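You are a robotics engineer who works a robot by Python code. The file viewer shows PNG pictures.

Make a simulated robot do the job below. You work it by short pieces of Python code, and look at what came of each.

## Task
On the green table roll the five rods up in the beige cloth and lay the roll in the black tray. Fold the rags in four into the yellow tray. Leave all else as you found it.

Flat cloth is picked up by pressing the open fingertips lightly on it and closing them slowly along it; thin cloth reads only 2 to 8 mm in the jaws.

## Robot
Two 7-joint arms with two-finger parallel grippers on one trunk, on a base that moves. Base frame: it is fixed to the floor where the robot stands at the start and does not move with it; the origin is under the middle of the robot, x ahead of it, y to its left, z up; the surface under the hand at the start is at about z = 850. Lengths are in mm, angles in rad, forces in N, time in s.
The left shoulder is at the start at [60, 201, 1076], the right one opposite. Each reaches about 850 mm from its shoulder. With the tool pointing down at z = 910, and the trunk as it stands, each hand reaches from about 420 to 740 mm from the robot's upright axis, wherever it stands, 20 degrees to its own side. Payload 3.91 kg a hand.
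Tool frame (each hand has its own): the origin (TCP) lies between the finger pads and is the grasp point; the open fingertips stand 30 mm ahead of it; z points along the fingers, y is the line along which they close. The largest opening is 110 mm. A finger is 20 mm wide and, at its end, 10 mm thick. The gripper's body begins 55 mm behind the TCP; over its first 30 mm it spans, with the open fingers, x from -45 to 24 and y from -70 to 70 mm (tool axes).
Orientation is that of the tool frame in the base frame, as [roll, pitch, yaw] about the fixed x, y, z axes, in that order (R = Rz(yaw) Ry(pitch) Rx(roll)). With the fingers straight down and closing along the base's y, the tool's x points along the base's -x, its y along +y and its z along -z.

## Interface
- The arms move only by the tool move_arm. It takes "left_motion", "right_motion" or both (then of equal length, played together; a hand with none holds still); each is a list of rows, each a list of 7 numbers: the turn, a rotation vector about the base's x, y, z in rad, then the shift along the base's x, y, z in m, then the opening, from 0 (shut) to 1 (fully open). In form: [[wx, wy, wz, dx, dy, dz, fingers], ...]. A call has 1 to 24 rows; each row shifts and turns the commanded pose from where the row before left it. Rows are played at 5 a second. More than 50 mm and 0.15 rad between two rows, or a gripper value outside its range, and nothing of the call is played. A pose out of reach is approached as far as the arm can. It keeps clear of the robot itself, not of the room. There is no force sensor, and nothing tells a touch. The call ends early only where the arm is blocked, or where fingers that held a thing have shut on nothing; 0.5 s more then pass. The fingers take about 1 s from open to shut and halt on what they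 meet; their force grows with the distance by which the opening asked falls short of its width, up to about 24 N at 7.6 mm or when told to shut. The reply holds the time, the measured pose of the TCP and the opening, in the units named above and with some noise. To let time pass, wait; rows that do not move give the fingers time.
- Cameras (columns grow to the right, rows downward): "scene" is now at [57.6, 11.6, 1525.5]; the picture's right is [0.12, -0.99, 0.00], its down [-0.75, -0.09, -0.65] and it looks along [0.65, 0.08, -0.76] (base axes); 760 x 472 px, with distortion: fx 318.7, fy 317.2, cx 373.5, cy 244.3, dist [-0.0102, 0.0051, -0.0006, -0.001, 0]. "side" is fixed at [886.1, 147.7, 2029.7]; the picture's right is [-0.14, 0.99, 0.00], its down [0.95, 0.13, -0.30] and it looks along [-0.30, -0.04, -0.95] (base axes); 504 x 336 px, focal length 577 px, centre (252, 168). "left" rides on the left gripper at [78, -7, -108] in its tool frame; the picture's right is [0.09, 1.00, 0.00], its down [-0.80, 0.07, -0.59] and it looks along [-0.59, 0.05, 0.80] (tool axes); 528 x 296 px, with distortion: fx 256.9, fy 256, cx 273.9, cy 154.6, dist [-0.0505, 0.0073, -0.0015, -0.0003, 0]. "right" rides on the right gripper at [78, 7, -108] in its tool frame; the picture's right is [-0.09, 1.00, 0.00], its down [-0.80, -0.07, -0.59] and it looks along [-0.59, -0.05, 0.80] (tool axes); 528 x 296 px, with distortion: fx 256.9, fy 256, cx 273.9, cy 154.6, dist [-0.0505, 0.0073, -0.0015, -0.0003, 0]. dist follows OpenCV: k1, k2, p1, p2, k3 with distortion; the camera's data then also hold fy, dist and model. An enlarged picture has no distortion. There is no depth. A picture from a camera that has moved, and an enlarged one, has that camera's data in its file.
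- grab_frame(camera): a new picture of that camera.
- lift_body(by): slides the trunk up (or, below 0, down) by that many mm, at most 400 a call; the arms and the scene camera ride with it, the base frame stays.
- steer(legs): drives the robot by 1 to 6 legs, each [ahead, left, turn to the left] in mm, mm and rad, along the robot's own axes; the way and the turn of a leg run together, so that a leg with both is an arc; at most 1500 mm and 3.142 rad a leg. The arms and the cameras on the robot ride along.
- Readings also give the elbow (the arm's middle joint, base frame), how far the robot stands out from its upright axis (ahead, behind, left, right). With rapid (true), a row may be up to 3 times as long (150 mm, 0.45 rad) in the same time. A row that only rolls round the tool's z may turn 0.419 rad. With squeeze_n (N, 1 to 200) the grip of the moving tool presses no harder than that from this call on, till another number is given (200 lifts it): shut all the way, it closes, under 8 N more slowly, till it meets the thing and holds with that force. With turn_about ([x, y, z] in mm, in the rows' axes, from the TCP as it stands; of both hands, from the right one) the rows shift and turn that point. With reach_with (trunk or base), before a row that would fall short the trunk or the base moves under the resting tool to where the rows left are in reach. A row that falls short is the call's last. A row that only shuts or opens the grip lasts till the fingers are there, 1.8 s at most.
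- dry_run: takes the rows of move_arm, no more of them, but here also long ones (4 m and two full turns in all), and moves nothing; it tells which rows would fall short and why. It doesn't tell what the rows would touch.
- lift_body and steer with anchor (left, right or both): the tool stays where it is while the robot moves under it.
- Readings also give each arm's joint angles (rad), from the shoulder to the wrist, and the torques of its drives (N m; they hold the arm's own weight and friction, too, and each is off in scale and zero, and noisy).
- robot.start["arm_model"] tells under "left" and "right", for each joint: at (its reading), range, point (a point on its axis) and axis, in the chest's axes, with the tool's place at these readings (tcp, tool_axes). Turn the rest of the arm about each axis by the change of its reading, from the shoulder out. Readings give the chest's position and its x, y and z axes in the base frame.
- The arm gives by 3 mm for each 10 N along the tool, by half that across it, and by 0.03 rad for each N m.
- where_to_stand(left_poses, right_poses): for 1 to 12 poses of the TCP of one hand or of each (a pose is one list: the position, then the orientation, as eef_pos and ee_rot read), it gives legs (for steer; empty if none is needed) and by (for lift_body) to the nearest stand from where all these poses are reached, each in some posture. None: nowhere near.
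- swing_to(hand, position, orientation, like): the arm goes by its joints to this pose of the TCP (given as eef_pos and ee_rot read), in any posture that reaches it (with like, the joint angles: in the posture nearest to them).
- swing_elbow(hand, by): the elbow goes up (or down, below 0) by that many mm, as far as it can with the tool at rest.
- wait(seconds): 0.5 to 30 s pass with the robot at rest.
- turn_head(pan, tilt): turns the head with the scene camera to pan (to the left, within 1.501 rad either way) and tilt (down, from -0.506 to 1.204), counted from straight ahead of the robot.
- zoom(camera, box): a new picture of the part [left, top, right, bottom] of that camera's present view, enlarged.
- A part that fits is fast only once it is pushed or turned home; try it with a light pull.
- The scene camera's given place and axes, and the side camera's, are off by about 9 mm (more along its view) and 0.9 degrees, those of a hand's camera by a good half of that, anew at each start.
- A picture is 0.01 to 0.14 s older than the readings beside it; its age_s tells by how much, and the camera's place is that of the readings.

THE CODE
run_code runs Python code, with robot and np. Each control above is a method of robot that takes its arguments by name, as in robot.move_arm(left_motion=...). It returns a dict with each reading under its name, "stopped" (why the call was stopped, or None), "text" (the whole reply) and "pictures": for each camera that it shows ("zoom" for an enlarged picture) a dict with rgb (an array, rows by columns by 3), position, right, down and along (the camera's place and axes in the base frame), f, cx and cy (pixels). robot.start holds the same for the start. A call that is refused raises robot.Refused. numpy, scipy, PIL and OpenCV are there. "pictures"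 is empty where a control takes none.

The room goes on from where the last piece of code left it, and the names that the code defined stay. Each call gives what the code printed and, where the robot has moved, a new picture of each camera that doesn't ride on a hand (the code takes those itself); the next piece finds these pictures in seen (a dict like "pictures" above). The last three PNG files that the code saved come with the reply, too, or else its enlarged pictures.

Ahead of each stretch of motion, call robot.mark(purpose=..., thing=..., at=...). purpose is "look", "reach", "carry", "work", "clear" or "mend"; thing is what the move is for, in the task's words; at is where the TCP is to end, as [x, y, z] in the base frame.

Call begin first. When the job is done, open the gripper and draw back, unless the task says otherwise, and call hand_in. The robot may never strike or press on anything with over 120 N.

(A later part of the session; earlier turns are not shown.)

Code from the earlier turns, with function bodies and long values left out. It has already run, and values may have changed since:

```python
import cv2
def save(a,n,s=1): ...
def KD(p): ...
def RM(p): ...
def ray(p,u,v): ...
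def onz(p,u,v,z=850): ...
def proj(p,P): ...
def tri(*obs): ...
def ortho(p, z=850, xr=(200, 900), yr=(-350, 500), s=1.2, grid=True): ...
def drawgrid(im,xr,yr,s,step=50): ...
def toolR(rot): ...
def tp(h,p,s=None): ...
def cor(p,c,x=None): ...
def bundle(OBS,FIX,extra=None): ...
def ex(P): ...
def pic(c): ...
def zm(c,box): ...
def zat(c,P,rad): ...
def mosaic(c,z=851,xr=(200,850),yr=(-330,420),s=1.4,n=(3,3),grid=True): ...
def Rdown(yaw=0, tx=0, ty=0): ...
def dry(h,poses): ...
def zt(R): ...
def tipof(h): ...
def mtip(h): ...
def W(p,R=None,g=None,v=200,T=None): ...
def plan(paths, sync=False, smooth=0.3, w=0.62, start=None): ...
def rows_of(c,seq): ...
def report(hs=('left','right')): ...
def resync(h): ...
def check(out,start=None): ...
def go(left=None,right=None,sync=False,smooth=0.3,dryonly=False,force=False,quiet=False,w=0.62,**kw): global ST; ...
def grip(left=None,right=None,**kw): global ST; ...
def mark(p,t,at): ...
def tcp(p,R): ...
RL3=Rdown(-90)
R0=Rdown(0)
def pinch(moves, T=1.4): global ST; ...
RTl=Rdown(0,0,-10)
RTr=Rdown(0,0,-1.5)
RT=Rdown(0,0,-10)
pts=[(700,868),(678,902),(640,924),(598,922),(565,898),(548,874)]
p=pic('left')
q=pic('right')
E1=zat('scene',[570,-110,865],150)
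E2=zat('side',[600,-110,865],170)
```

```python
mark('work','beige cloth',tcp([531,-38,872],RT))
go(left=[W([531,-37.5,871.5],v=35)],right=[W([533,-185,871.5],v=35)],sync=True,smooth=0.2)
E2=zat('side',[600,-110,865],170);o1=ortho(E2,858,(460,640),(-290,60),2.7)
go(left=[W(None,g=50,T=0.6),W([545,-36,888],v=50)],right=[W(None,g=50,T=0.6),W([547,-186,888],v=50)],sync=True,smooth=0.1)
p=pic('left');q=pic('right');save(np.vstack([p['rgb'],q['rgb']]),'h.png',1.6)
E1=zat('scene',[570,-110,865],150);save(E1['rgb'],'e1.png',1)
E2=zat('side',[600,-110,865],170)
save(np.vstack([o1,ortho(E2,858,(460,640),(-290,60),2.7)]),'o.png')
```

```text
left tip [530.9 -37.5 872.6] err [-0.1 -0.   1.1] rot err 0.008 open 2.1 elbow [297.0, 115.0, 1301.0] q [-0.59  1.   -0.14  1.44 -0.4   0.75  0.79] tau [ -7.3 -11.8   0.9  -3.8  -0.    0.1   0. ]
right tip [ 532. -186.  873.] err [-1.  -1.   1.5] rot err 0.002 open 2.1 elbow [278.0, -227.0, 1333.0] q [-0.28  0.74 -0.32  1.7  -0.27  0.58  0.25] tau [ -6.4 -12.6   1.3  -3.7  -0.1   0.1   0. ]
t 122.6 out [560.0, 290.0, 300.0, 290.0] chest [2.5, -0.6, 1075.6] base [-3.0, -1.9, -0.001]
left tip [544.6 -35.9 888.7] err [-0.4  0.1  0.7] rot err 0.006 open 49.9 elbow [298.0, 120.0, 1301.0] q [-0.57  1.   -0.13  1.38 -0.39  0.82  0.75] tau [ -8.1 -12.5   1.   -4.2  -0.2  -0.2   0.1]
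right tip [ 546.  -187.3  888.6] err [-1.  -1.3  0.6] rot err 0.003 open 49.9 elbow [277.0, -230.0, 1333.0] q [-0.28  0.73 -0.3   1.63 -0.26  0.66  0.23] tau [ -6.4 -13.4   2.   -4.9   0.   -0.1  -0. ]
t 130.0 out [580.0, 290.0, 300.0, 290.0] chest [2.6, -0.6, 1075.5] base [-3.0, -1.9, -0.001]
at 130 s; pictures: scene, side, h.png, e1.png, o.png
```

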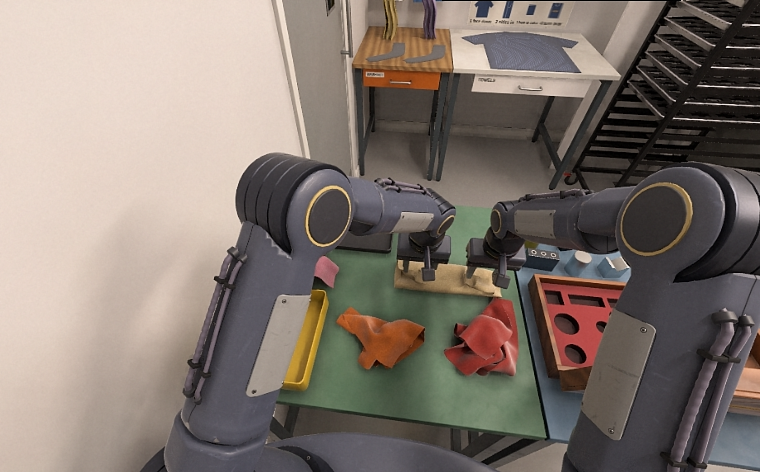

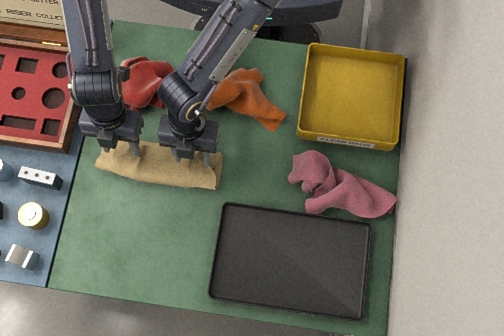

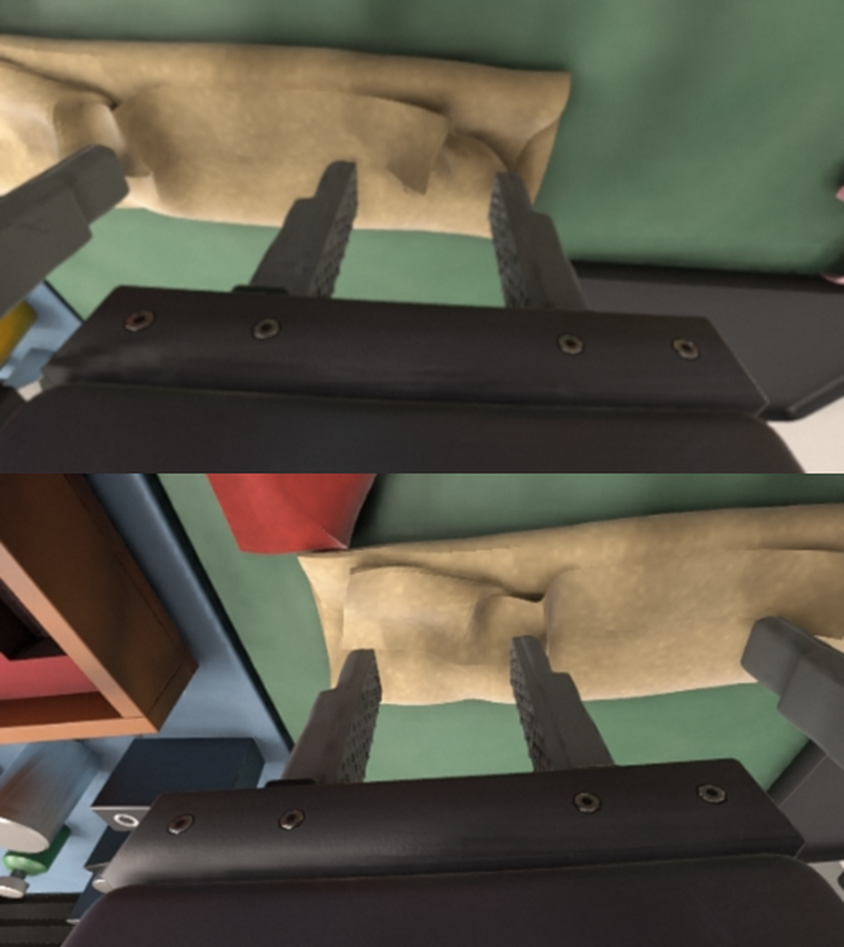

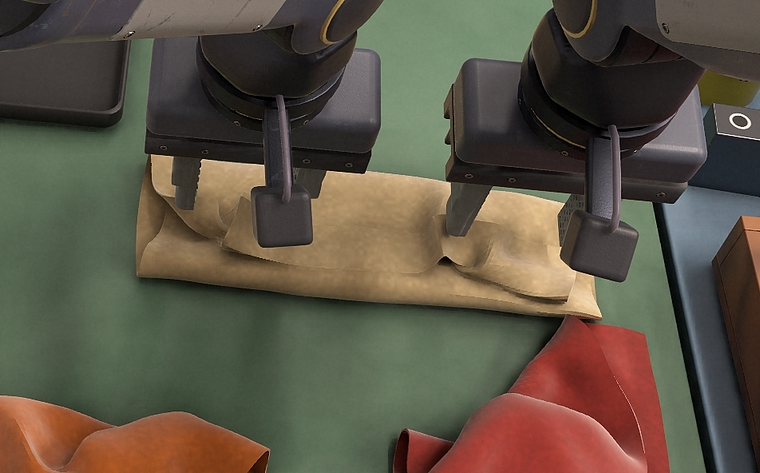

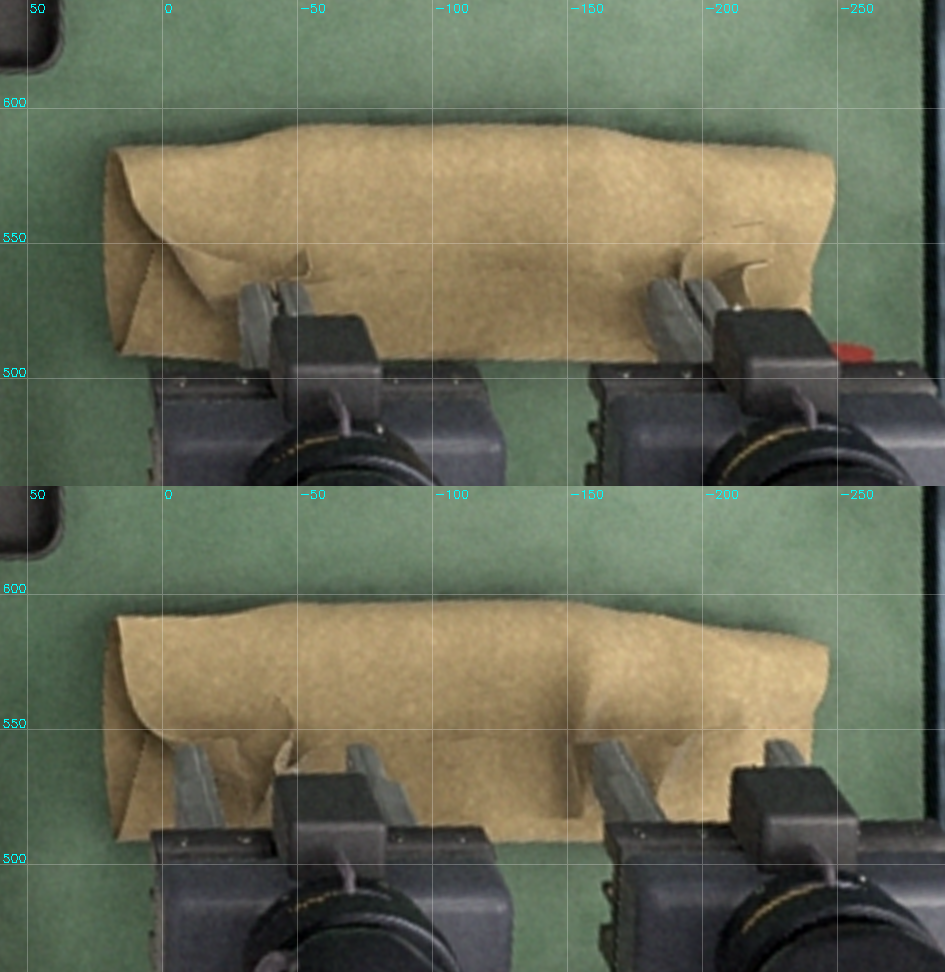

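```python
mark('work','beige cloth',tcp([500,-36,885],R0))
go(left=[W([570,-36,880],R0,v=70),W([568,-36,867],v=50),W([522,-36,867],v=45),W([510,-36,873],v=45),W([492,-36,895],v=70)],
   right=[W([570,-186,880],R0,v=70),W([568,-186,867],v=50),W([522,-186,867],v=45),W([510,-186,873],v=45),W([492,-186,895],v=70)],sync=True,smooth=0.2)
p=pic('left');q=pic('right');save(np.vstack([p['rgb'],q['rgb']]),'h.png',1.6)
E2=zat('side',[600,-110,865],170)
save(ortho(E2,858,(440,640),(-290,60),2.7),'o.png')
```

```text
left tip [491.  -35.6 895.2] err [-1.   0.4  0.2] rot err 0.006 open 49.9 elbow [294.0, 132.0, 1310.0] q [-0.56  0.95 -0.07  1.42 -0.31  0.96  0.72] tau [ -7.7 -12.3   1.3  -4.1   0.1   0.    0. ]
right tip [ 490.4 -187.   895.6] err [-1.6 -1.   0.6] rot err 0.004 open 49.9 elbow [263.0, -237.0, 1343.0] q [-0.28  0.68 -0.28  1.69 -0.23  0.82  0.22] tau [ -6.6 -12.1   2.   -4.8   0.    0.    0. ]
t 132.9 out [550.0, 290.0, 300.0, 290.0] chest [2.4, -0.6, 1075.5] base [-3.0, -1.9, -0.001]
at 133 s; pictures: scene, side, h.png, o.png
```

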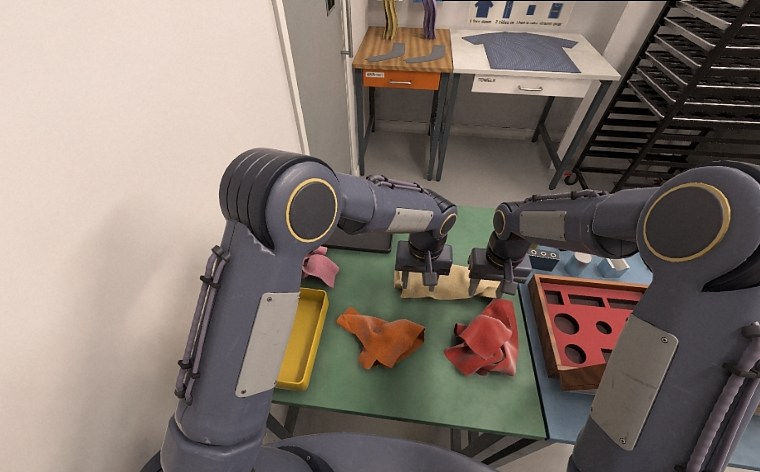

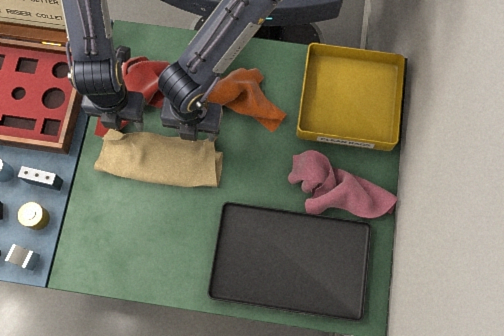

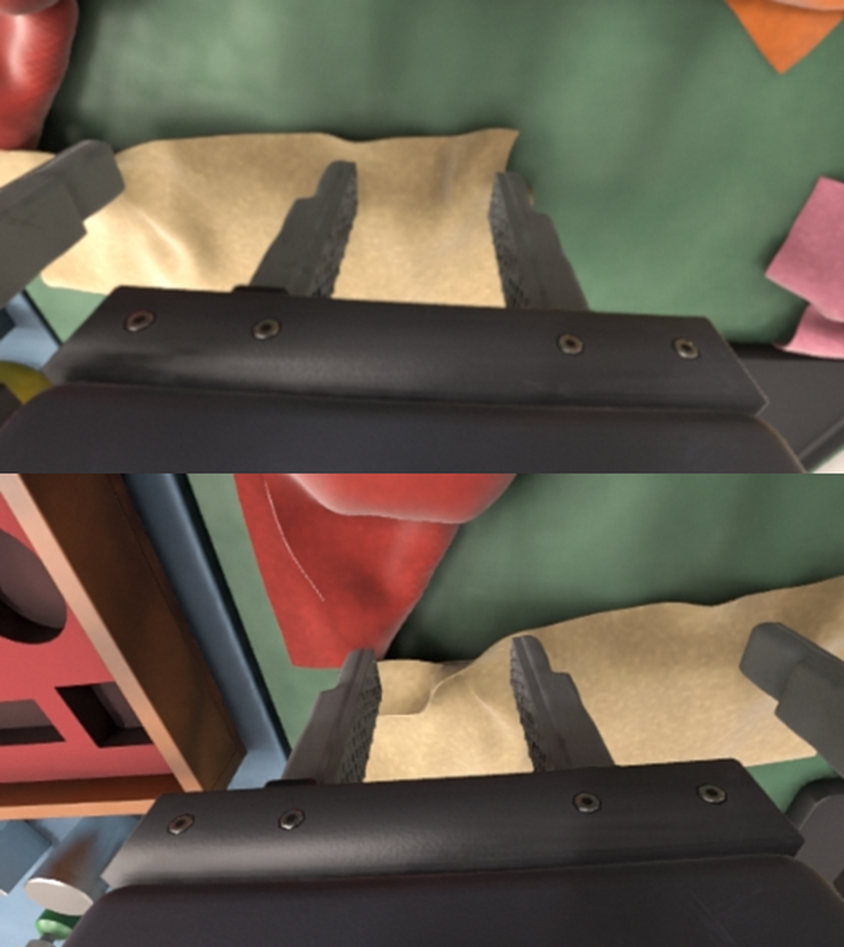

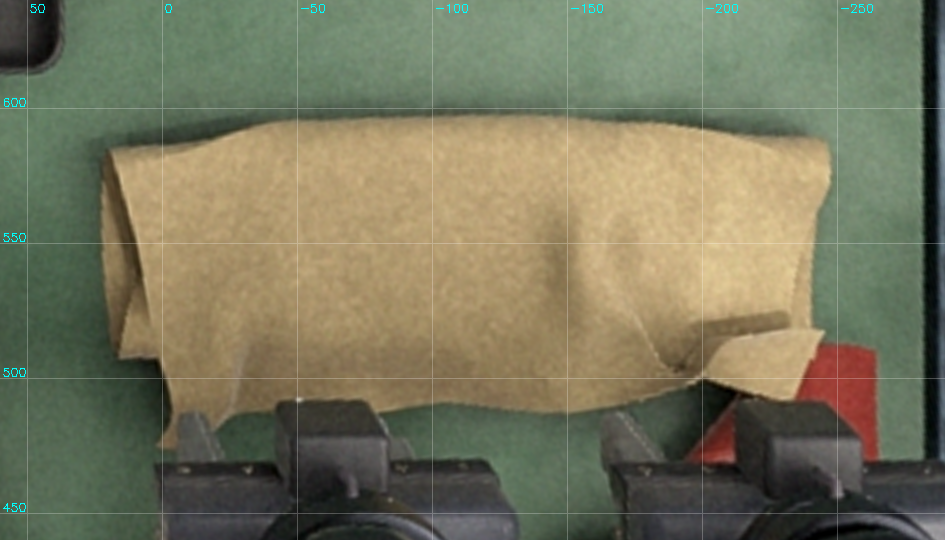

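```python
E1=zat('scene',[520,-200,865],70);save(E1['rgb'],'e1.png',1)
E2=zat('side',[520,-200,865],70);save(E2['rgb'],'e2.png',1.5)
```

```text
at 133 s; pictures: e1.png, e2.png
```

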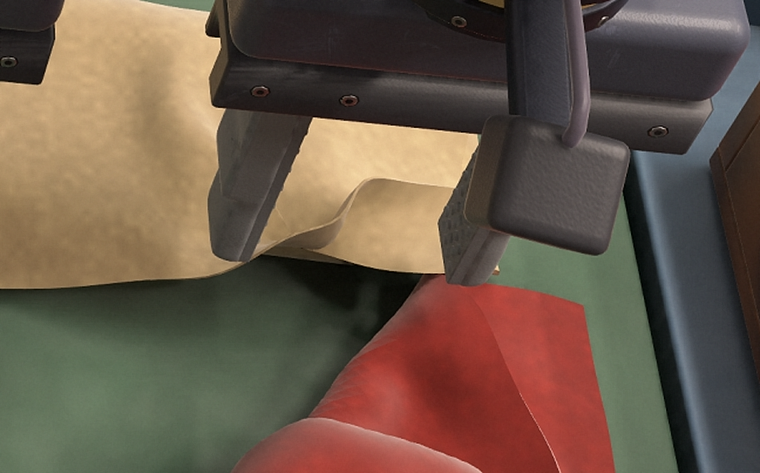

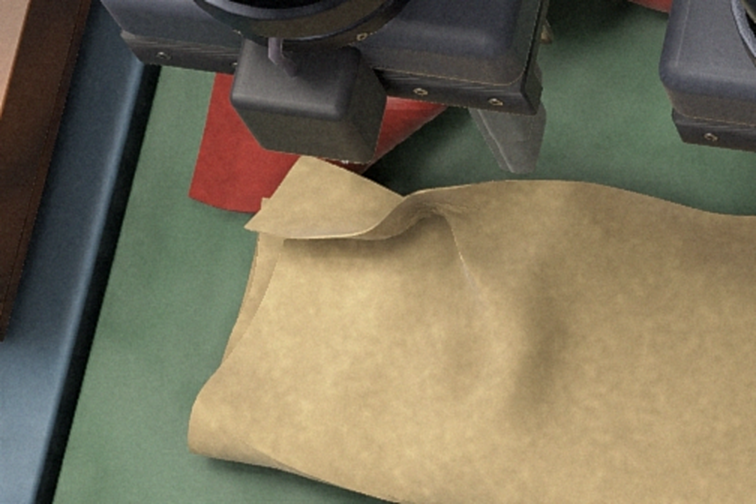

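```python
mark('reach','roll',tcp([554,-117,885],RL3))
go(left=[W([515,-60,915],Rdown(-35),90),W([554,-117,905],RL3,104),W([554,-117,880],v=80)],right=[W([490,-290,1010],R0,50,v=170)])
p=pic('left');save(p['rgb'],'h.png',1.6)
E1=zat('scene',[555,-110,865],150);save(E1['rgb'],'e1.png',1)
```

```text
left tip [ 553.4 -117.5  880.6] err [-0.6 -0.5  0.6] rot err 0.006 open 103.7 elbow [350.0, 101.0, 1218.0] q [-0.46  1.27  0.26  0.9  -0.57  1.24 -0.74] tau [ -8.5 -14.7   2.   -4.4  -0.1  -0.1   0. ]
right tip [ 488.6 -291.6 1010.8] err [-1.4 -1.6  0.8] rot err 0.004 open 49.9 elbow [199.0, -285.0, 1372.0] q [-0.16  0.43 -0.31  1.54 -0.24  1.16 -0.02] tau [ -5.8 -10.7   2.3  -5.6   0.   -0.    0. ]
t 136.5 out [620.0, 290.0, 290.0, 350.0] chest [2.6, -1.1, 1075.6] base [-3.0, -1.9, -0.001]
at 137 s; pictures: scene, side, h.png, e1.png
```

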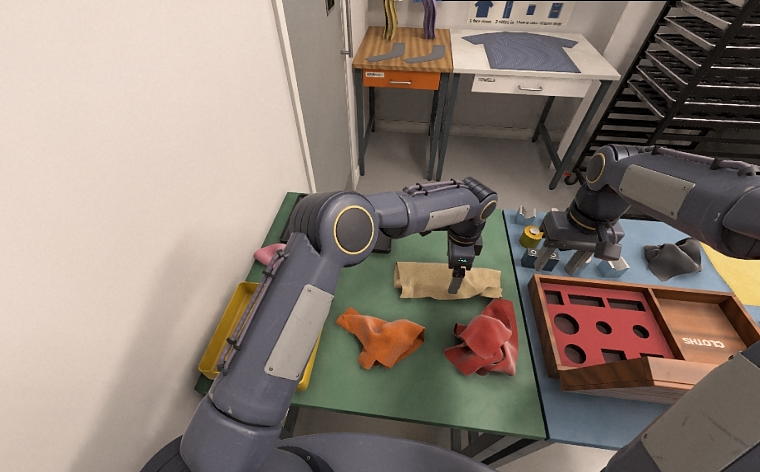

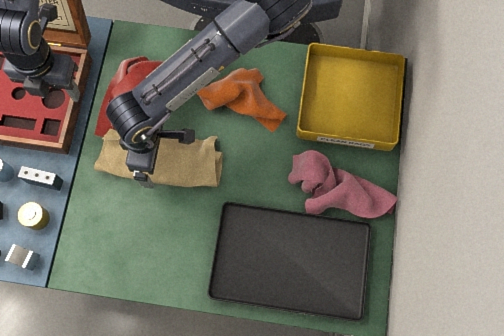

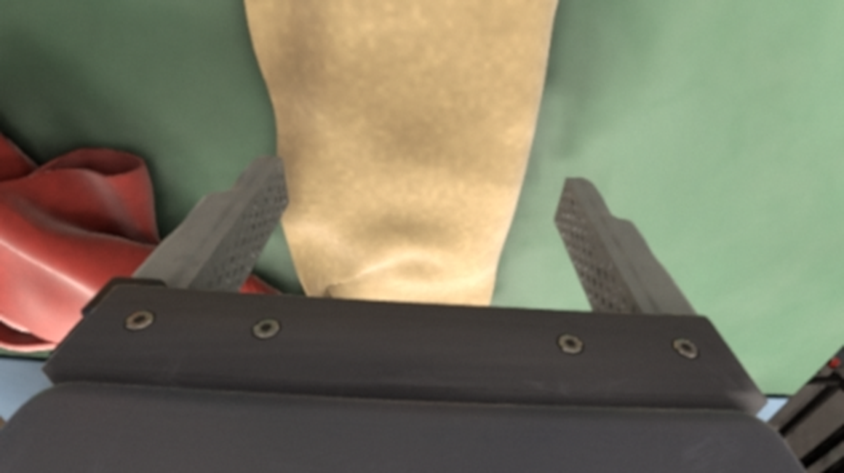

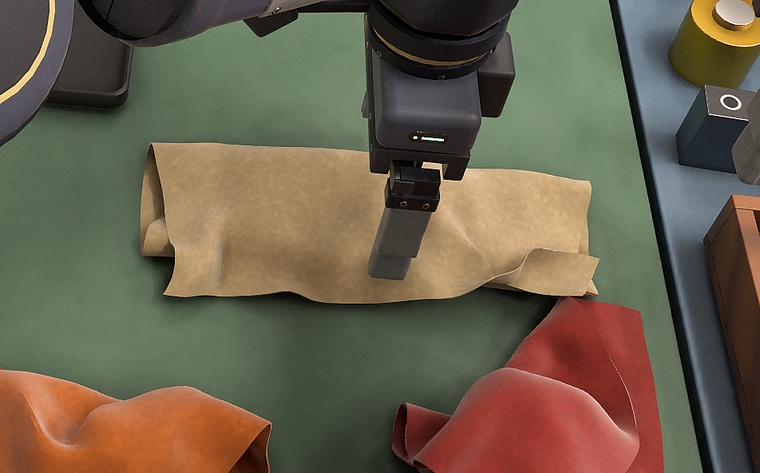

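```python
mark('reach','roll',tcp([554,-117,851.8],RL3))
go(left=[W([554,-117,851.8],v=45)],smooth=0.2,quiet=True)
go(left=[W(None,g=60,T=1.4)],smooth=0.01)
p=pic('left');save(p['rgb'],'h.png',1.6)
E1=zat('scene',[555,-110,865],150);save(E1['rgb'],'e1.png',1)
E2=zat('side',[600,-110,865],170)
save(ortho(E2,858,(440,640),(-290,60),2.7),'o.png')
```

```text
left tip [ 553.4 -117.4  852.1] err [-0.6 -0.4  0.3] rot err 0.006 open 70.2 elbow [356.0, 100.0, 1202.0] q [-0.44  1.32  0.27  0.91 -0.61  1.19 -0.73] tau [-10.  -14.8   2.2  -4.4  -0.    0.1   0.1]
t 140.5 out [610.0, 290.0, 290.0, 350.0] chest [2.6, -1.0, 1074.9] base [-3.0, -1.9, -0.001]
at 141 s; pictures: scene, side, h.png, e1.png, o.png
```

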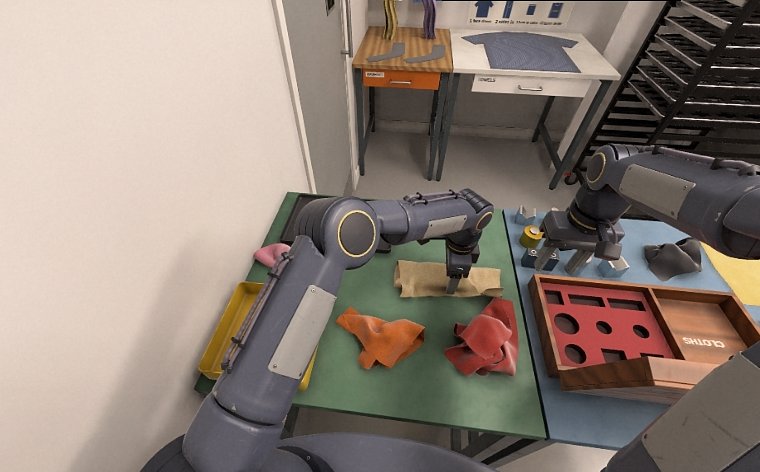

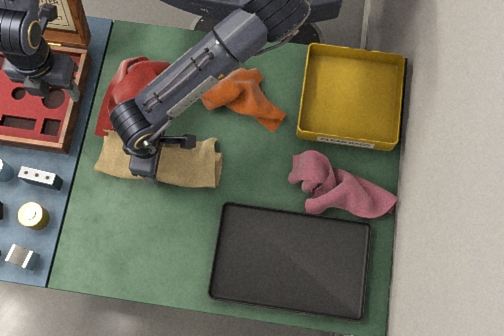

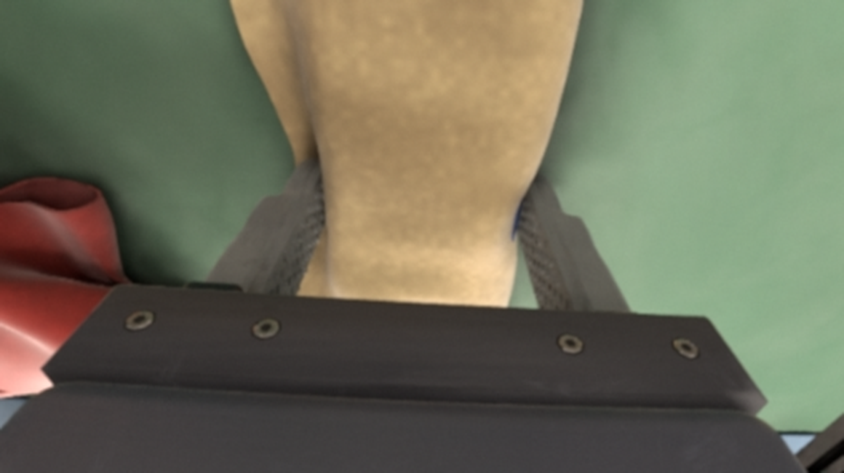

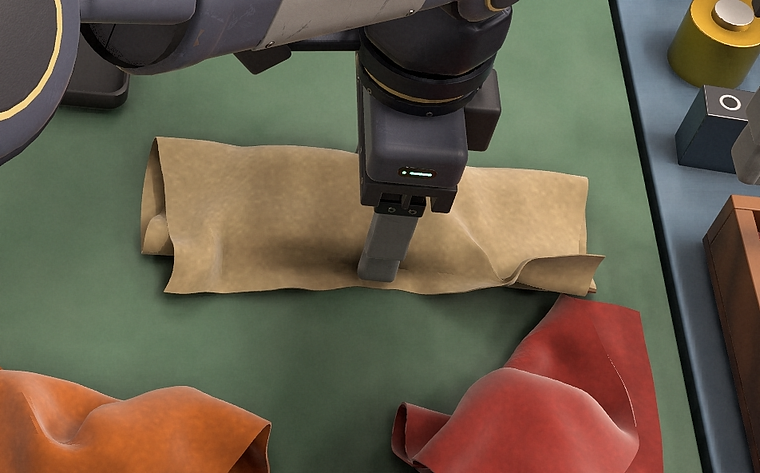

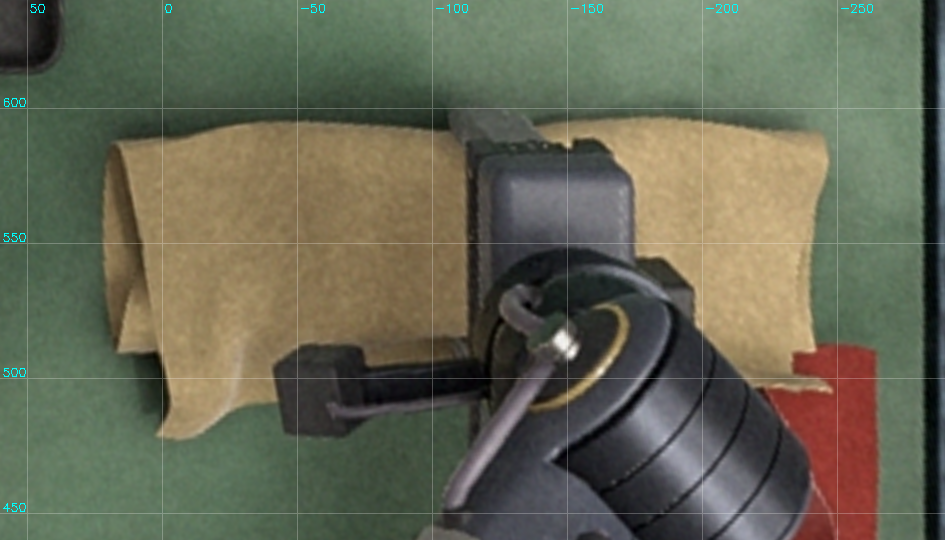

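```python
mark('carry','roll',tcp([562,-112,885],RL3))
go(left=[W([556,-117,866],v=30),W([564,-110,886],v=50)],smooth=0.3)
p=pic('left');save(p['rgb'],'h.png',1.6)
E1=zat('scene',[560,-105,880],150);save(E1['rgb'],'e1.png',1)
```

```text
left tip [ 563.8 -110.5  886.7] err [-0.2 -0.5  0.7] rot err 0.007 open 70.2 elbow [353.0, 106.0, 1214.0] q [-0.44  1.28  0.28  0.86 -0.59  1.27 -0.77] tau [-10.7 -16.8   2.6  -4.8  -0.1  -0.1   0.1]
t 142.4 out [620.0, 290.0, 290.0, 350.0] chest [2.9, -1.1, 1074.9] base [-3.0, -1.9, -0.001]
at 143 s; pictures: scene, side, h.png, e1.png
```

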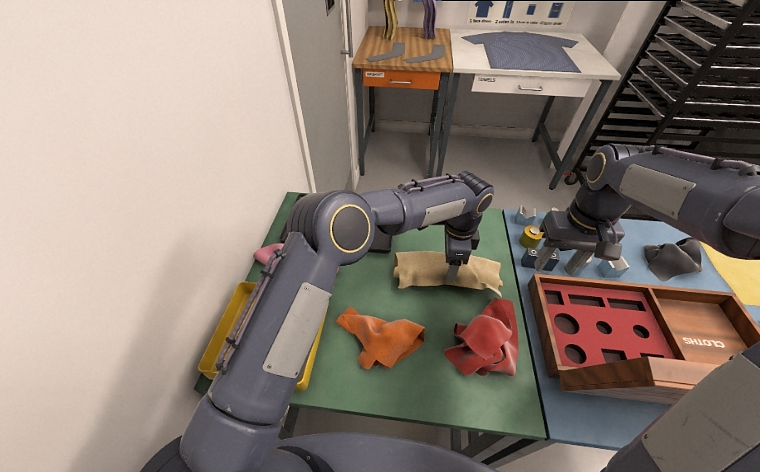

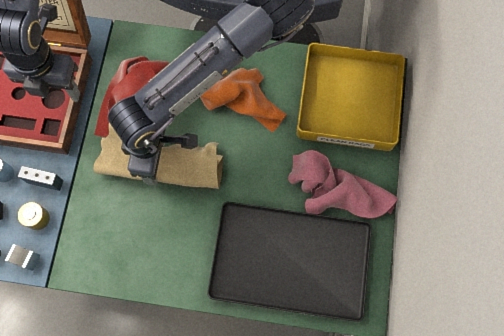

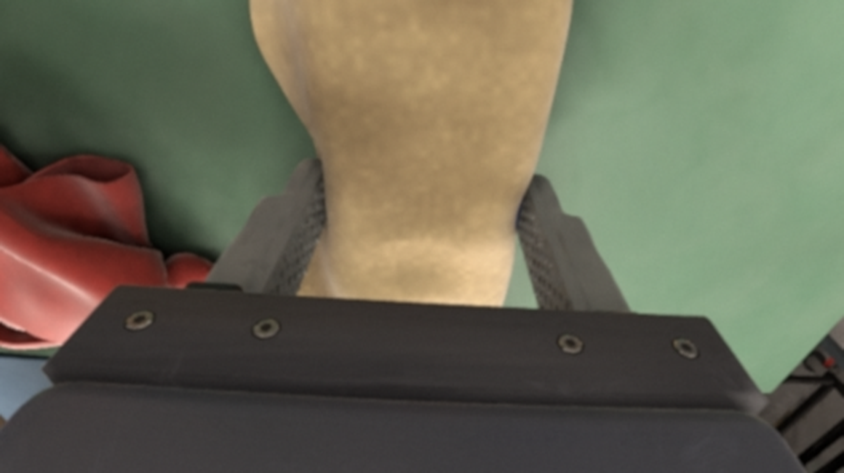

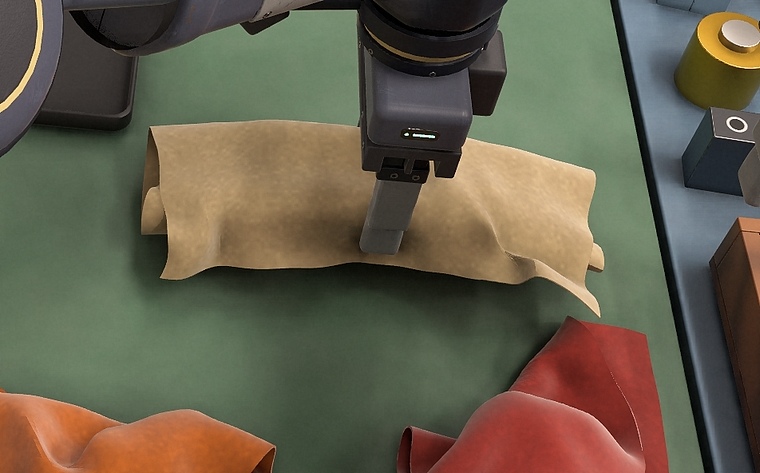

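```python
mark('carry','roll',tcp([684,189,856.6],RL3))
go(left=[W([615,-55,915],v=130),W([695,130,915],v=150),W([712,189,905],Rdown(-90,0,-2),v=110),W([708,189,880],Rdown(-90,0,-1.5),v=70),W([696,189,864],RL3,v=40),W([684,189,856.6],v=30)],smooth=0.4)
p=pic('left');save(p['rgb'],'h.png',1.6)
E1=zat('scene',[690,190,865],170);save(E1['rgb'],'e1.png',1)
E2=zat('side',[690,190,865],170)
save(ortho(E2,858,(580,830),(20,380),2.7),'o.png')
```

```text
left tip [683.3 190.3 857. ] err [-0.7  1.3  0.4] rot err 0.004 open 69.9 elbow [382.0, 248.0, 1167.0] q [ 0.04  1.26  0.23  0.61 -0.58  1.33 -1.38] tau [-12.5 -16.6   2.   -4.4   0.1  -0.2   0. ]
t 147.3 out [740.0, 290.0, 320.0, 350.0] chest [2.9, -0.1, 1074.8] base [-3.0, -1.9, -0.001]
at 147 s; pictures: scene, side, h.png, e1.png, o.png
```

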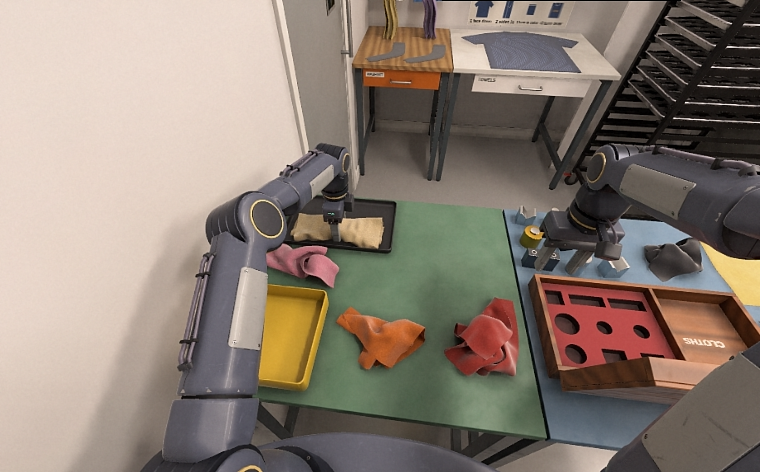

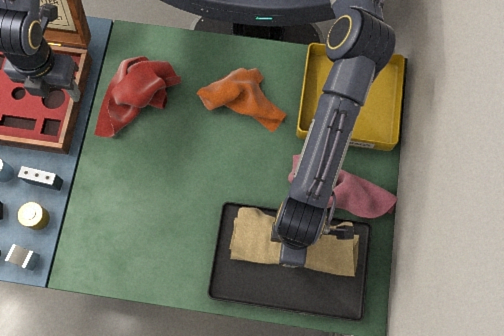

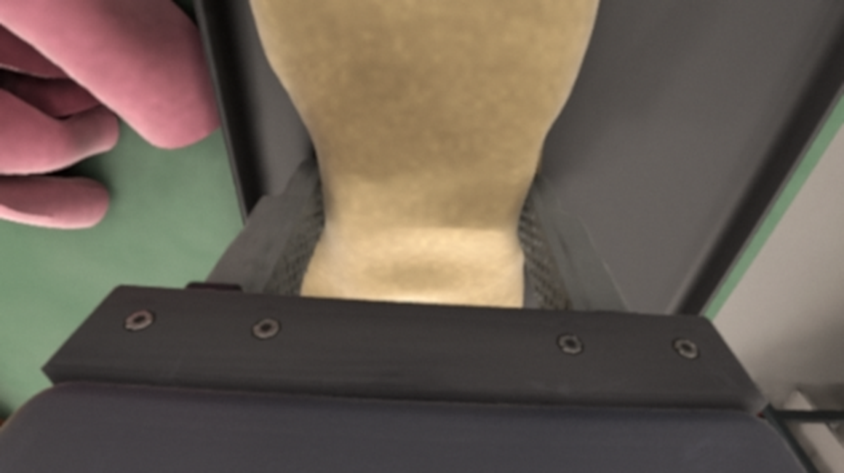

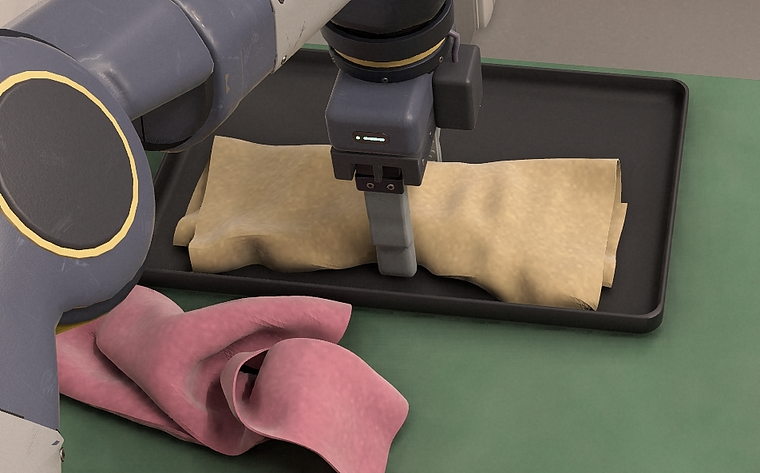

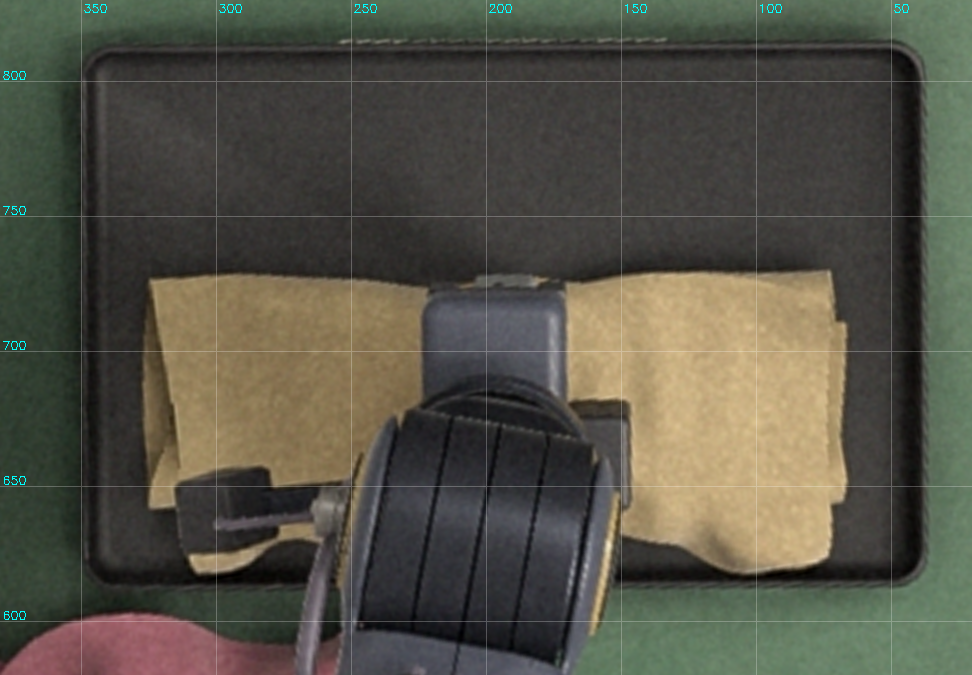

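```python
mark('clear','roll',tcp([560,150,1000],Rdown(-45)))
go(left=[W(None,g=84,T=0.6),W([684,189,905],v=70)],smooth=0.2)
p=pic('left');save(p['rgb'],'h.png',1.6)
E1=zat('scene',[670,120,865],70);E3=zat('scene',[670,265,865],70);save(np.vstack([E1['rgb'],E3['rgb']]),'e1.png',1)
E2=zat('side',[690,190,865],170)
save(ortho(E2,858,(580,830),(20,380),2.7),'o.png')
```

```text
left tip [683.7 189.9 905.5] err [-0.3  0.9  0.5] rot err 0.003 open 84.0 elbow [376.0, 244.0, 1186.0] q [ 0.01  1.21  0.23  0.56 -0.57  1.43 -1.39] tau [-11.1 -15.5   1.5  -4.5   0.    0.1   0. ]
t 149.4 out [740.0, 290.0, 320.0, 350.0] chest [2.9, -0.3, 1074.9] base [-3.0, -1.9, -0.001]
at 149 s; pictures: scene, side, h.png, e1.png, o.png
```

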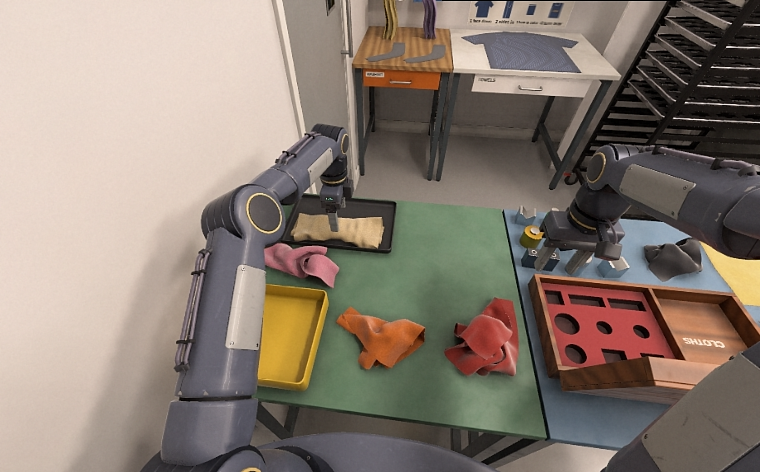

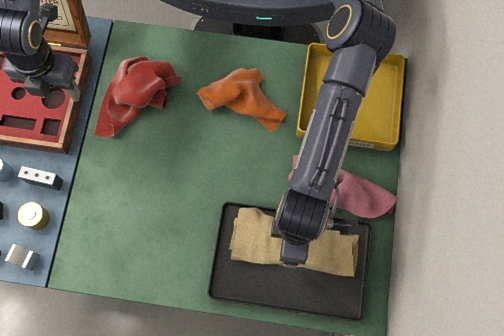

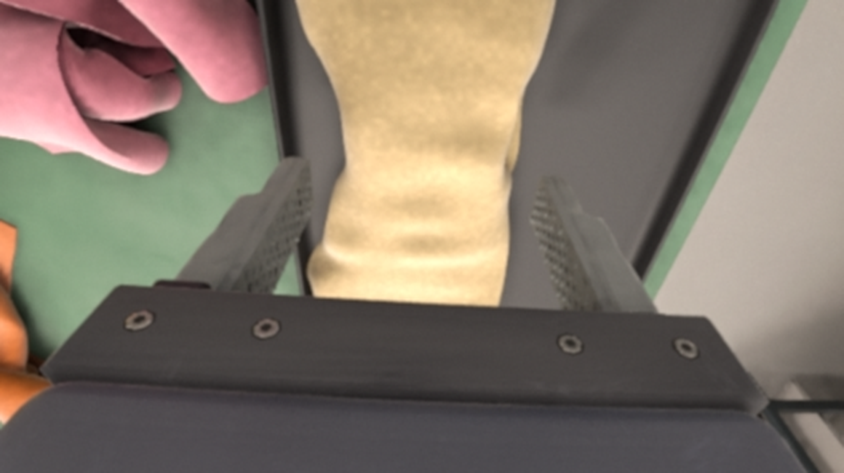

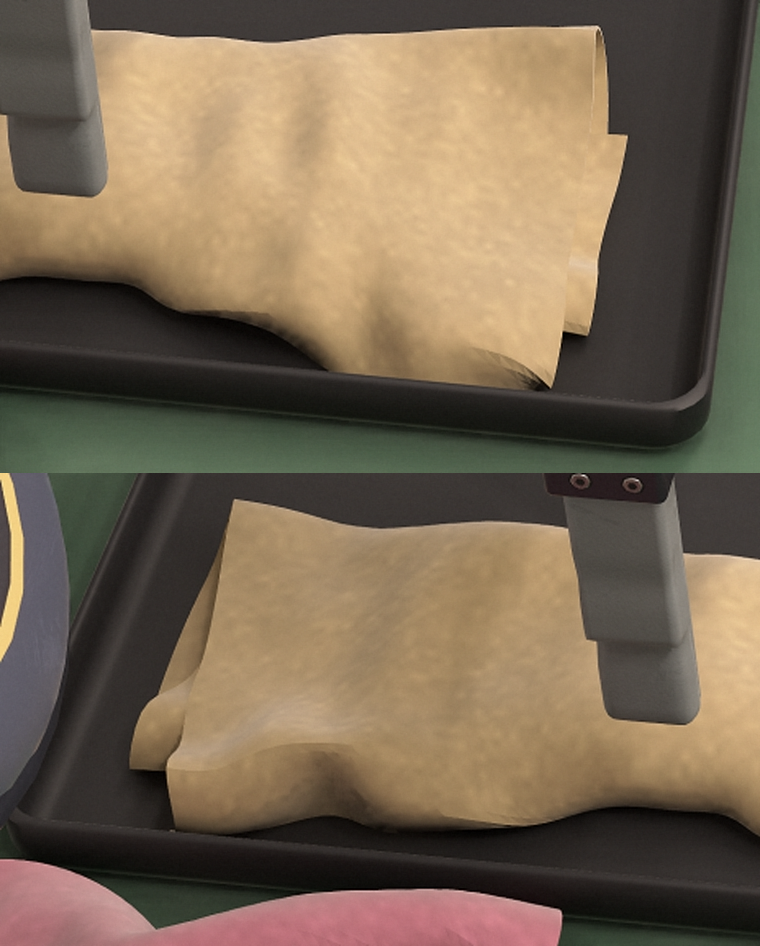

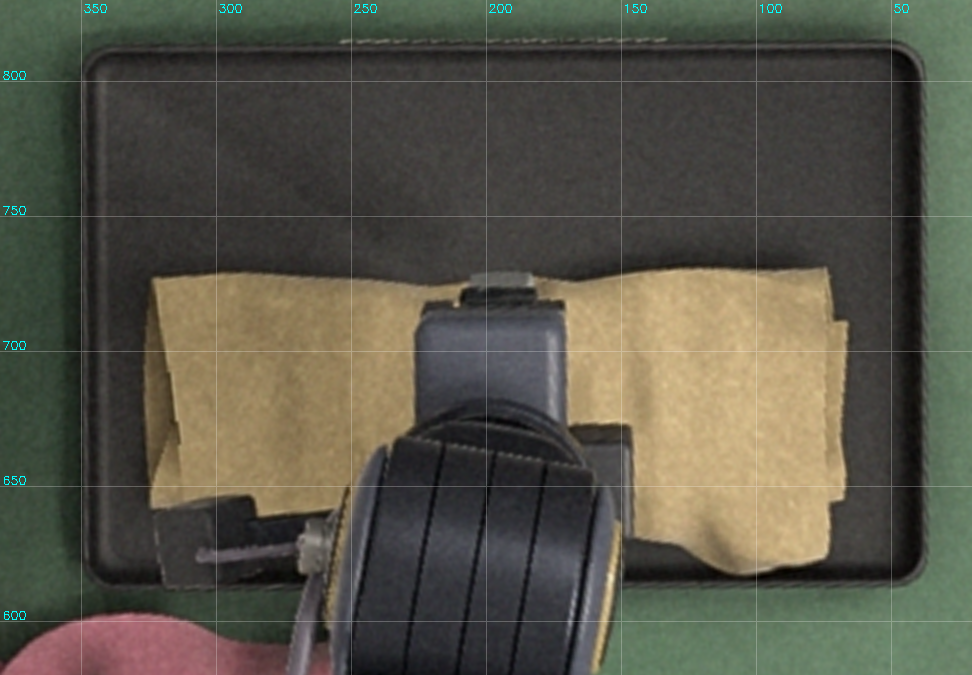

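```python
Os=zat('scene',[370,40,865],85);Od=zat('side',[370,40,865],85)
save(Os['rgb'],'e1.png',1.4);save(Od['rgb'],'e2.png',2)
Os2=zat('scene',[325,30,860],40);save(Os2['rgb'],'e3.png',1.2)
```

```text
at 149 s; pictures: e1.png, e2.png, e3.png
```

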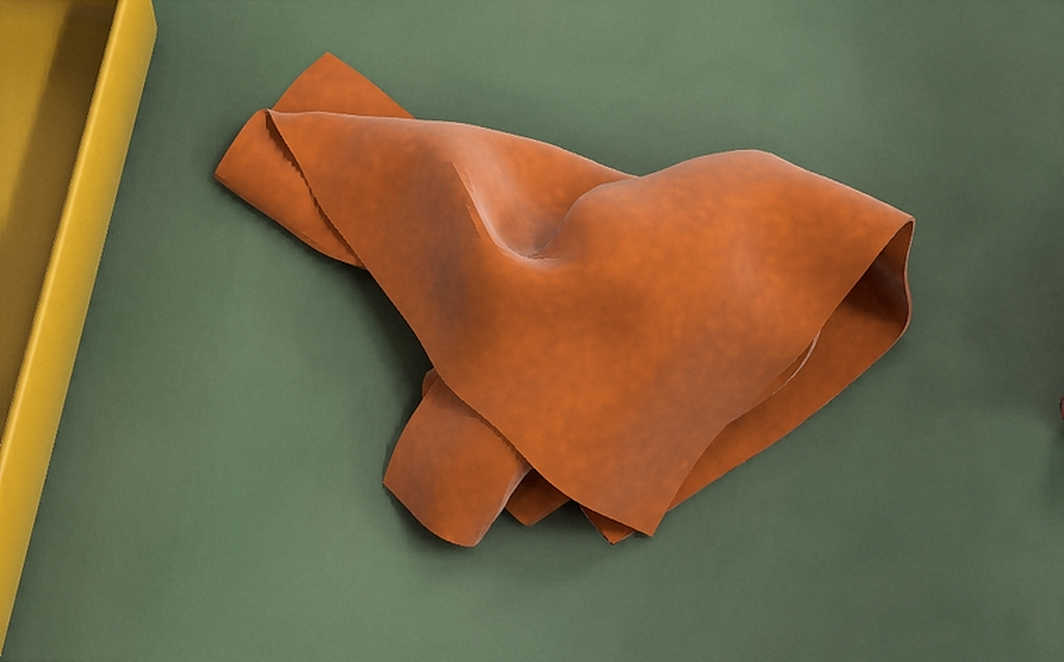

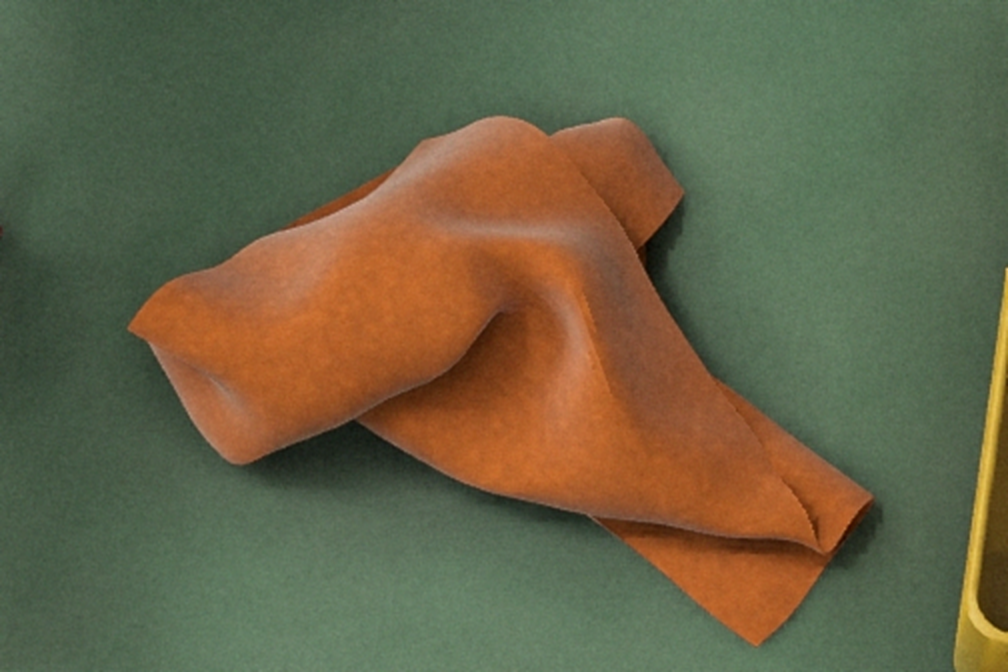

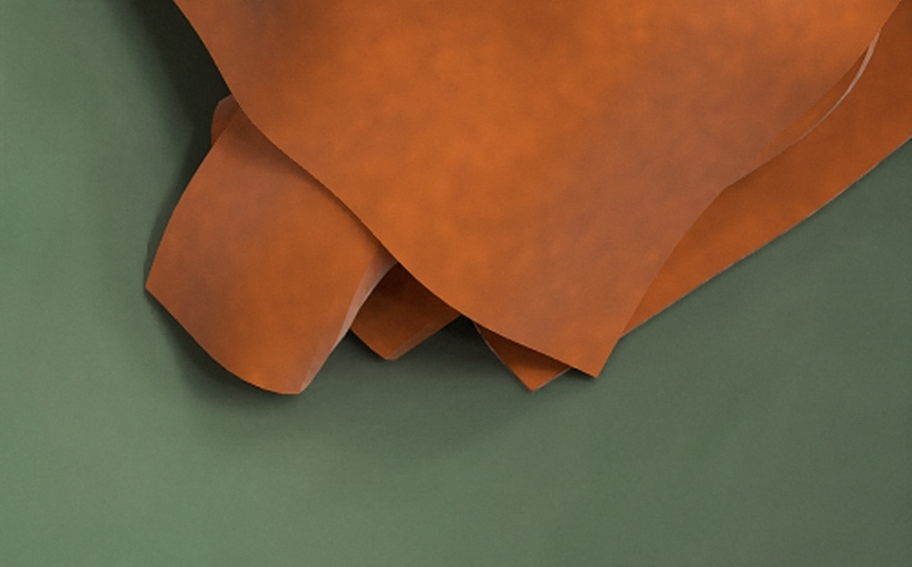

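```python
def T2(a,b,A,B,sa,sb):
    X,e=tri((A,a[0]/sa,a[1]/sa),(B,b[0]/sb,b[1]/sb));return X.round(1),np.round(e[0],1)
for n,a,b in [('O2',(652,537),(421,140)),('O1',(328,52),(757,645)),('fold',(266,110),(824,553)),('fold2',(215,177),(874,497)),('loop',(914,218),(128,328)),('O4?',(383,485),(684,193))]:
    print(n,T2(a,b,Os,Od,1.4,2))
def epi(A,a,B,sa=1,sb=1,zs=(850,860,870,880,890,900,910)):
    return [(z,proj(B,onz(A,a[0]/sa,a[1]/sa,z))[0].round()*sb) for z in zs]
print(onz(Os,612/1.4,544/1.4,852))
im=cv2.resize(Od['rgb'],None,fx=2,fy=2,interpolation=cv2.INTER_CUBIC)
for a in [(652,537),(575,500),(530,465),(690,470),(730,425),(440,378)]:
    for z,uv in epi(Os,a,Od,1.4,2): cv2.circle(im,tuple(int(x) for x in uv),2,(0,255,255) if z%20 else (255,255,255),-1)
save(im,'e2.png')
```

```text
O2 (array([313.4,   7. , 853.4]), np.float64(0.8))
O1 (array([444.4, 117.7, 854. ]), np.float64(0.0))
fold (array([419.1, 131.3, 861.3]), np.float64(0.2))
fold2 (array([399. , 142.4, 855.7]), np.float64(0.1))
loop (array([395.1, -55.4, 888.1]), np.float64(0.8))
O4? (array([318. ,  79.7, 853.1]), np.float64(0.4))
[310.63   18.031 852.   ]
at 149 s; pictures: e2.png
```

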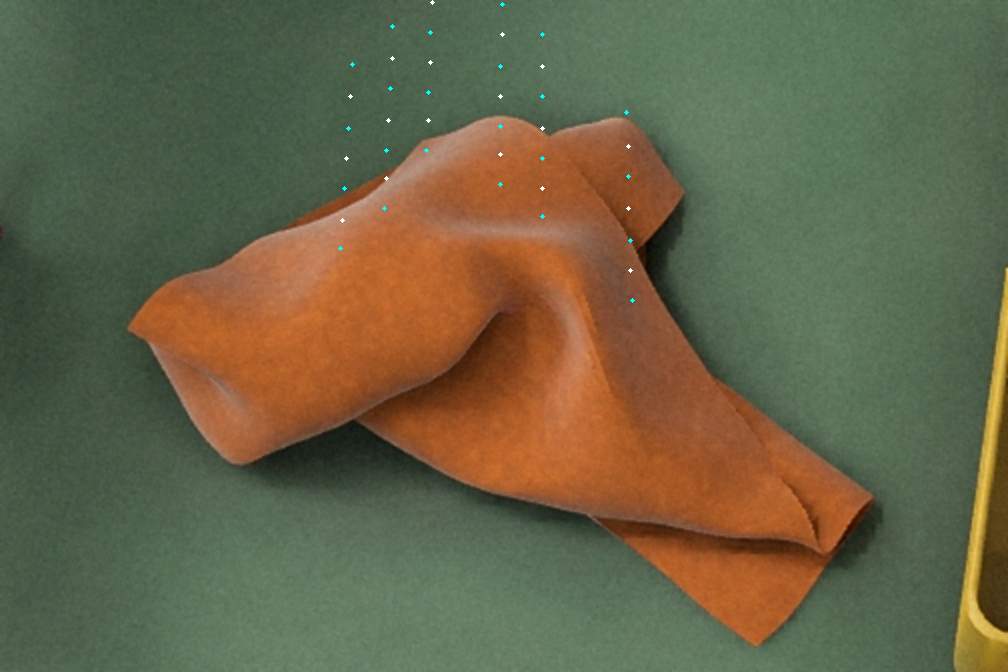

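```python
d=np.array([-0.55,-0.84,0]);nn=np.array([-0.84,0.55,0]);O1=np.array([444.4,117.7,0])
Ro=Rdown(-33)
c=O1+14*d+4*nn
mark('reach','orange rag',tcp(c+[1,0,885],Ro))
go(left=[W([640,175,935],v=150),W(c+[10,3,915],Ro,42),W(c+[1,0,885],v=80)])
zl=zm('left',[170,20,370,180]);save(zl['rgb'],'h.png',1.8)
save(ortho(zl,853,(390,480),(50,160),8),'o.png')
```

```text
left tip [433.4 108.6 885.5] err [-1.   0.5  0.5] rot err 0.003 open 42.1 elbow [260.0, 245.0, 1344.0] q [-0.25  0.66  0.03  1.88 -0.52  0.77  0.1 ] tau [-6.  -9.5  1.8 -3.4  0.   0.   0. ]
t 152.7 out [530.0, 290.0, 310.0, 350.0] chest [2.2, -0.4, 1075.5] base [-3.0, -1.9, -0.001]
at 153 s; pictures: scene, side, h.png, o.png
```

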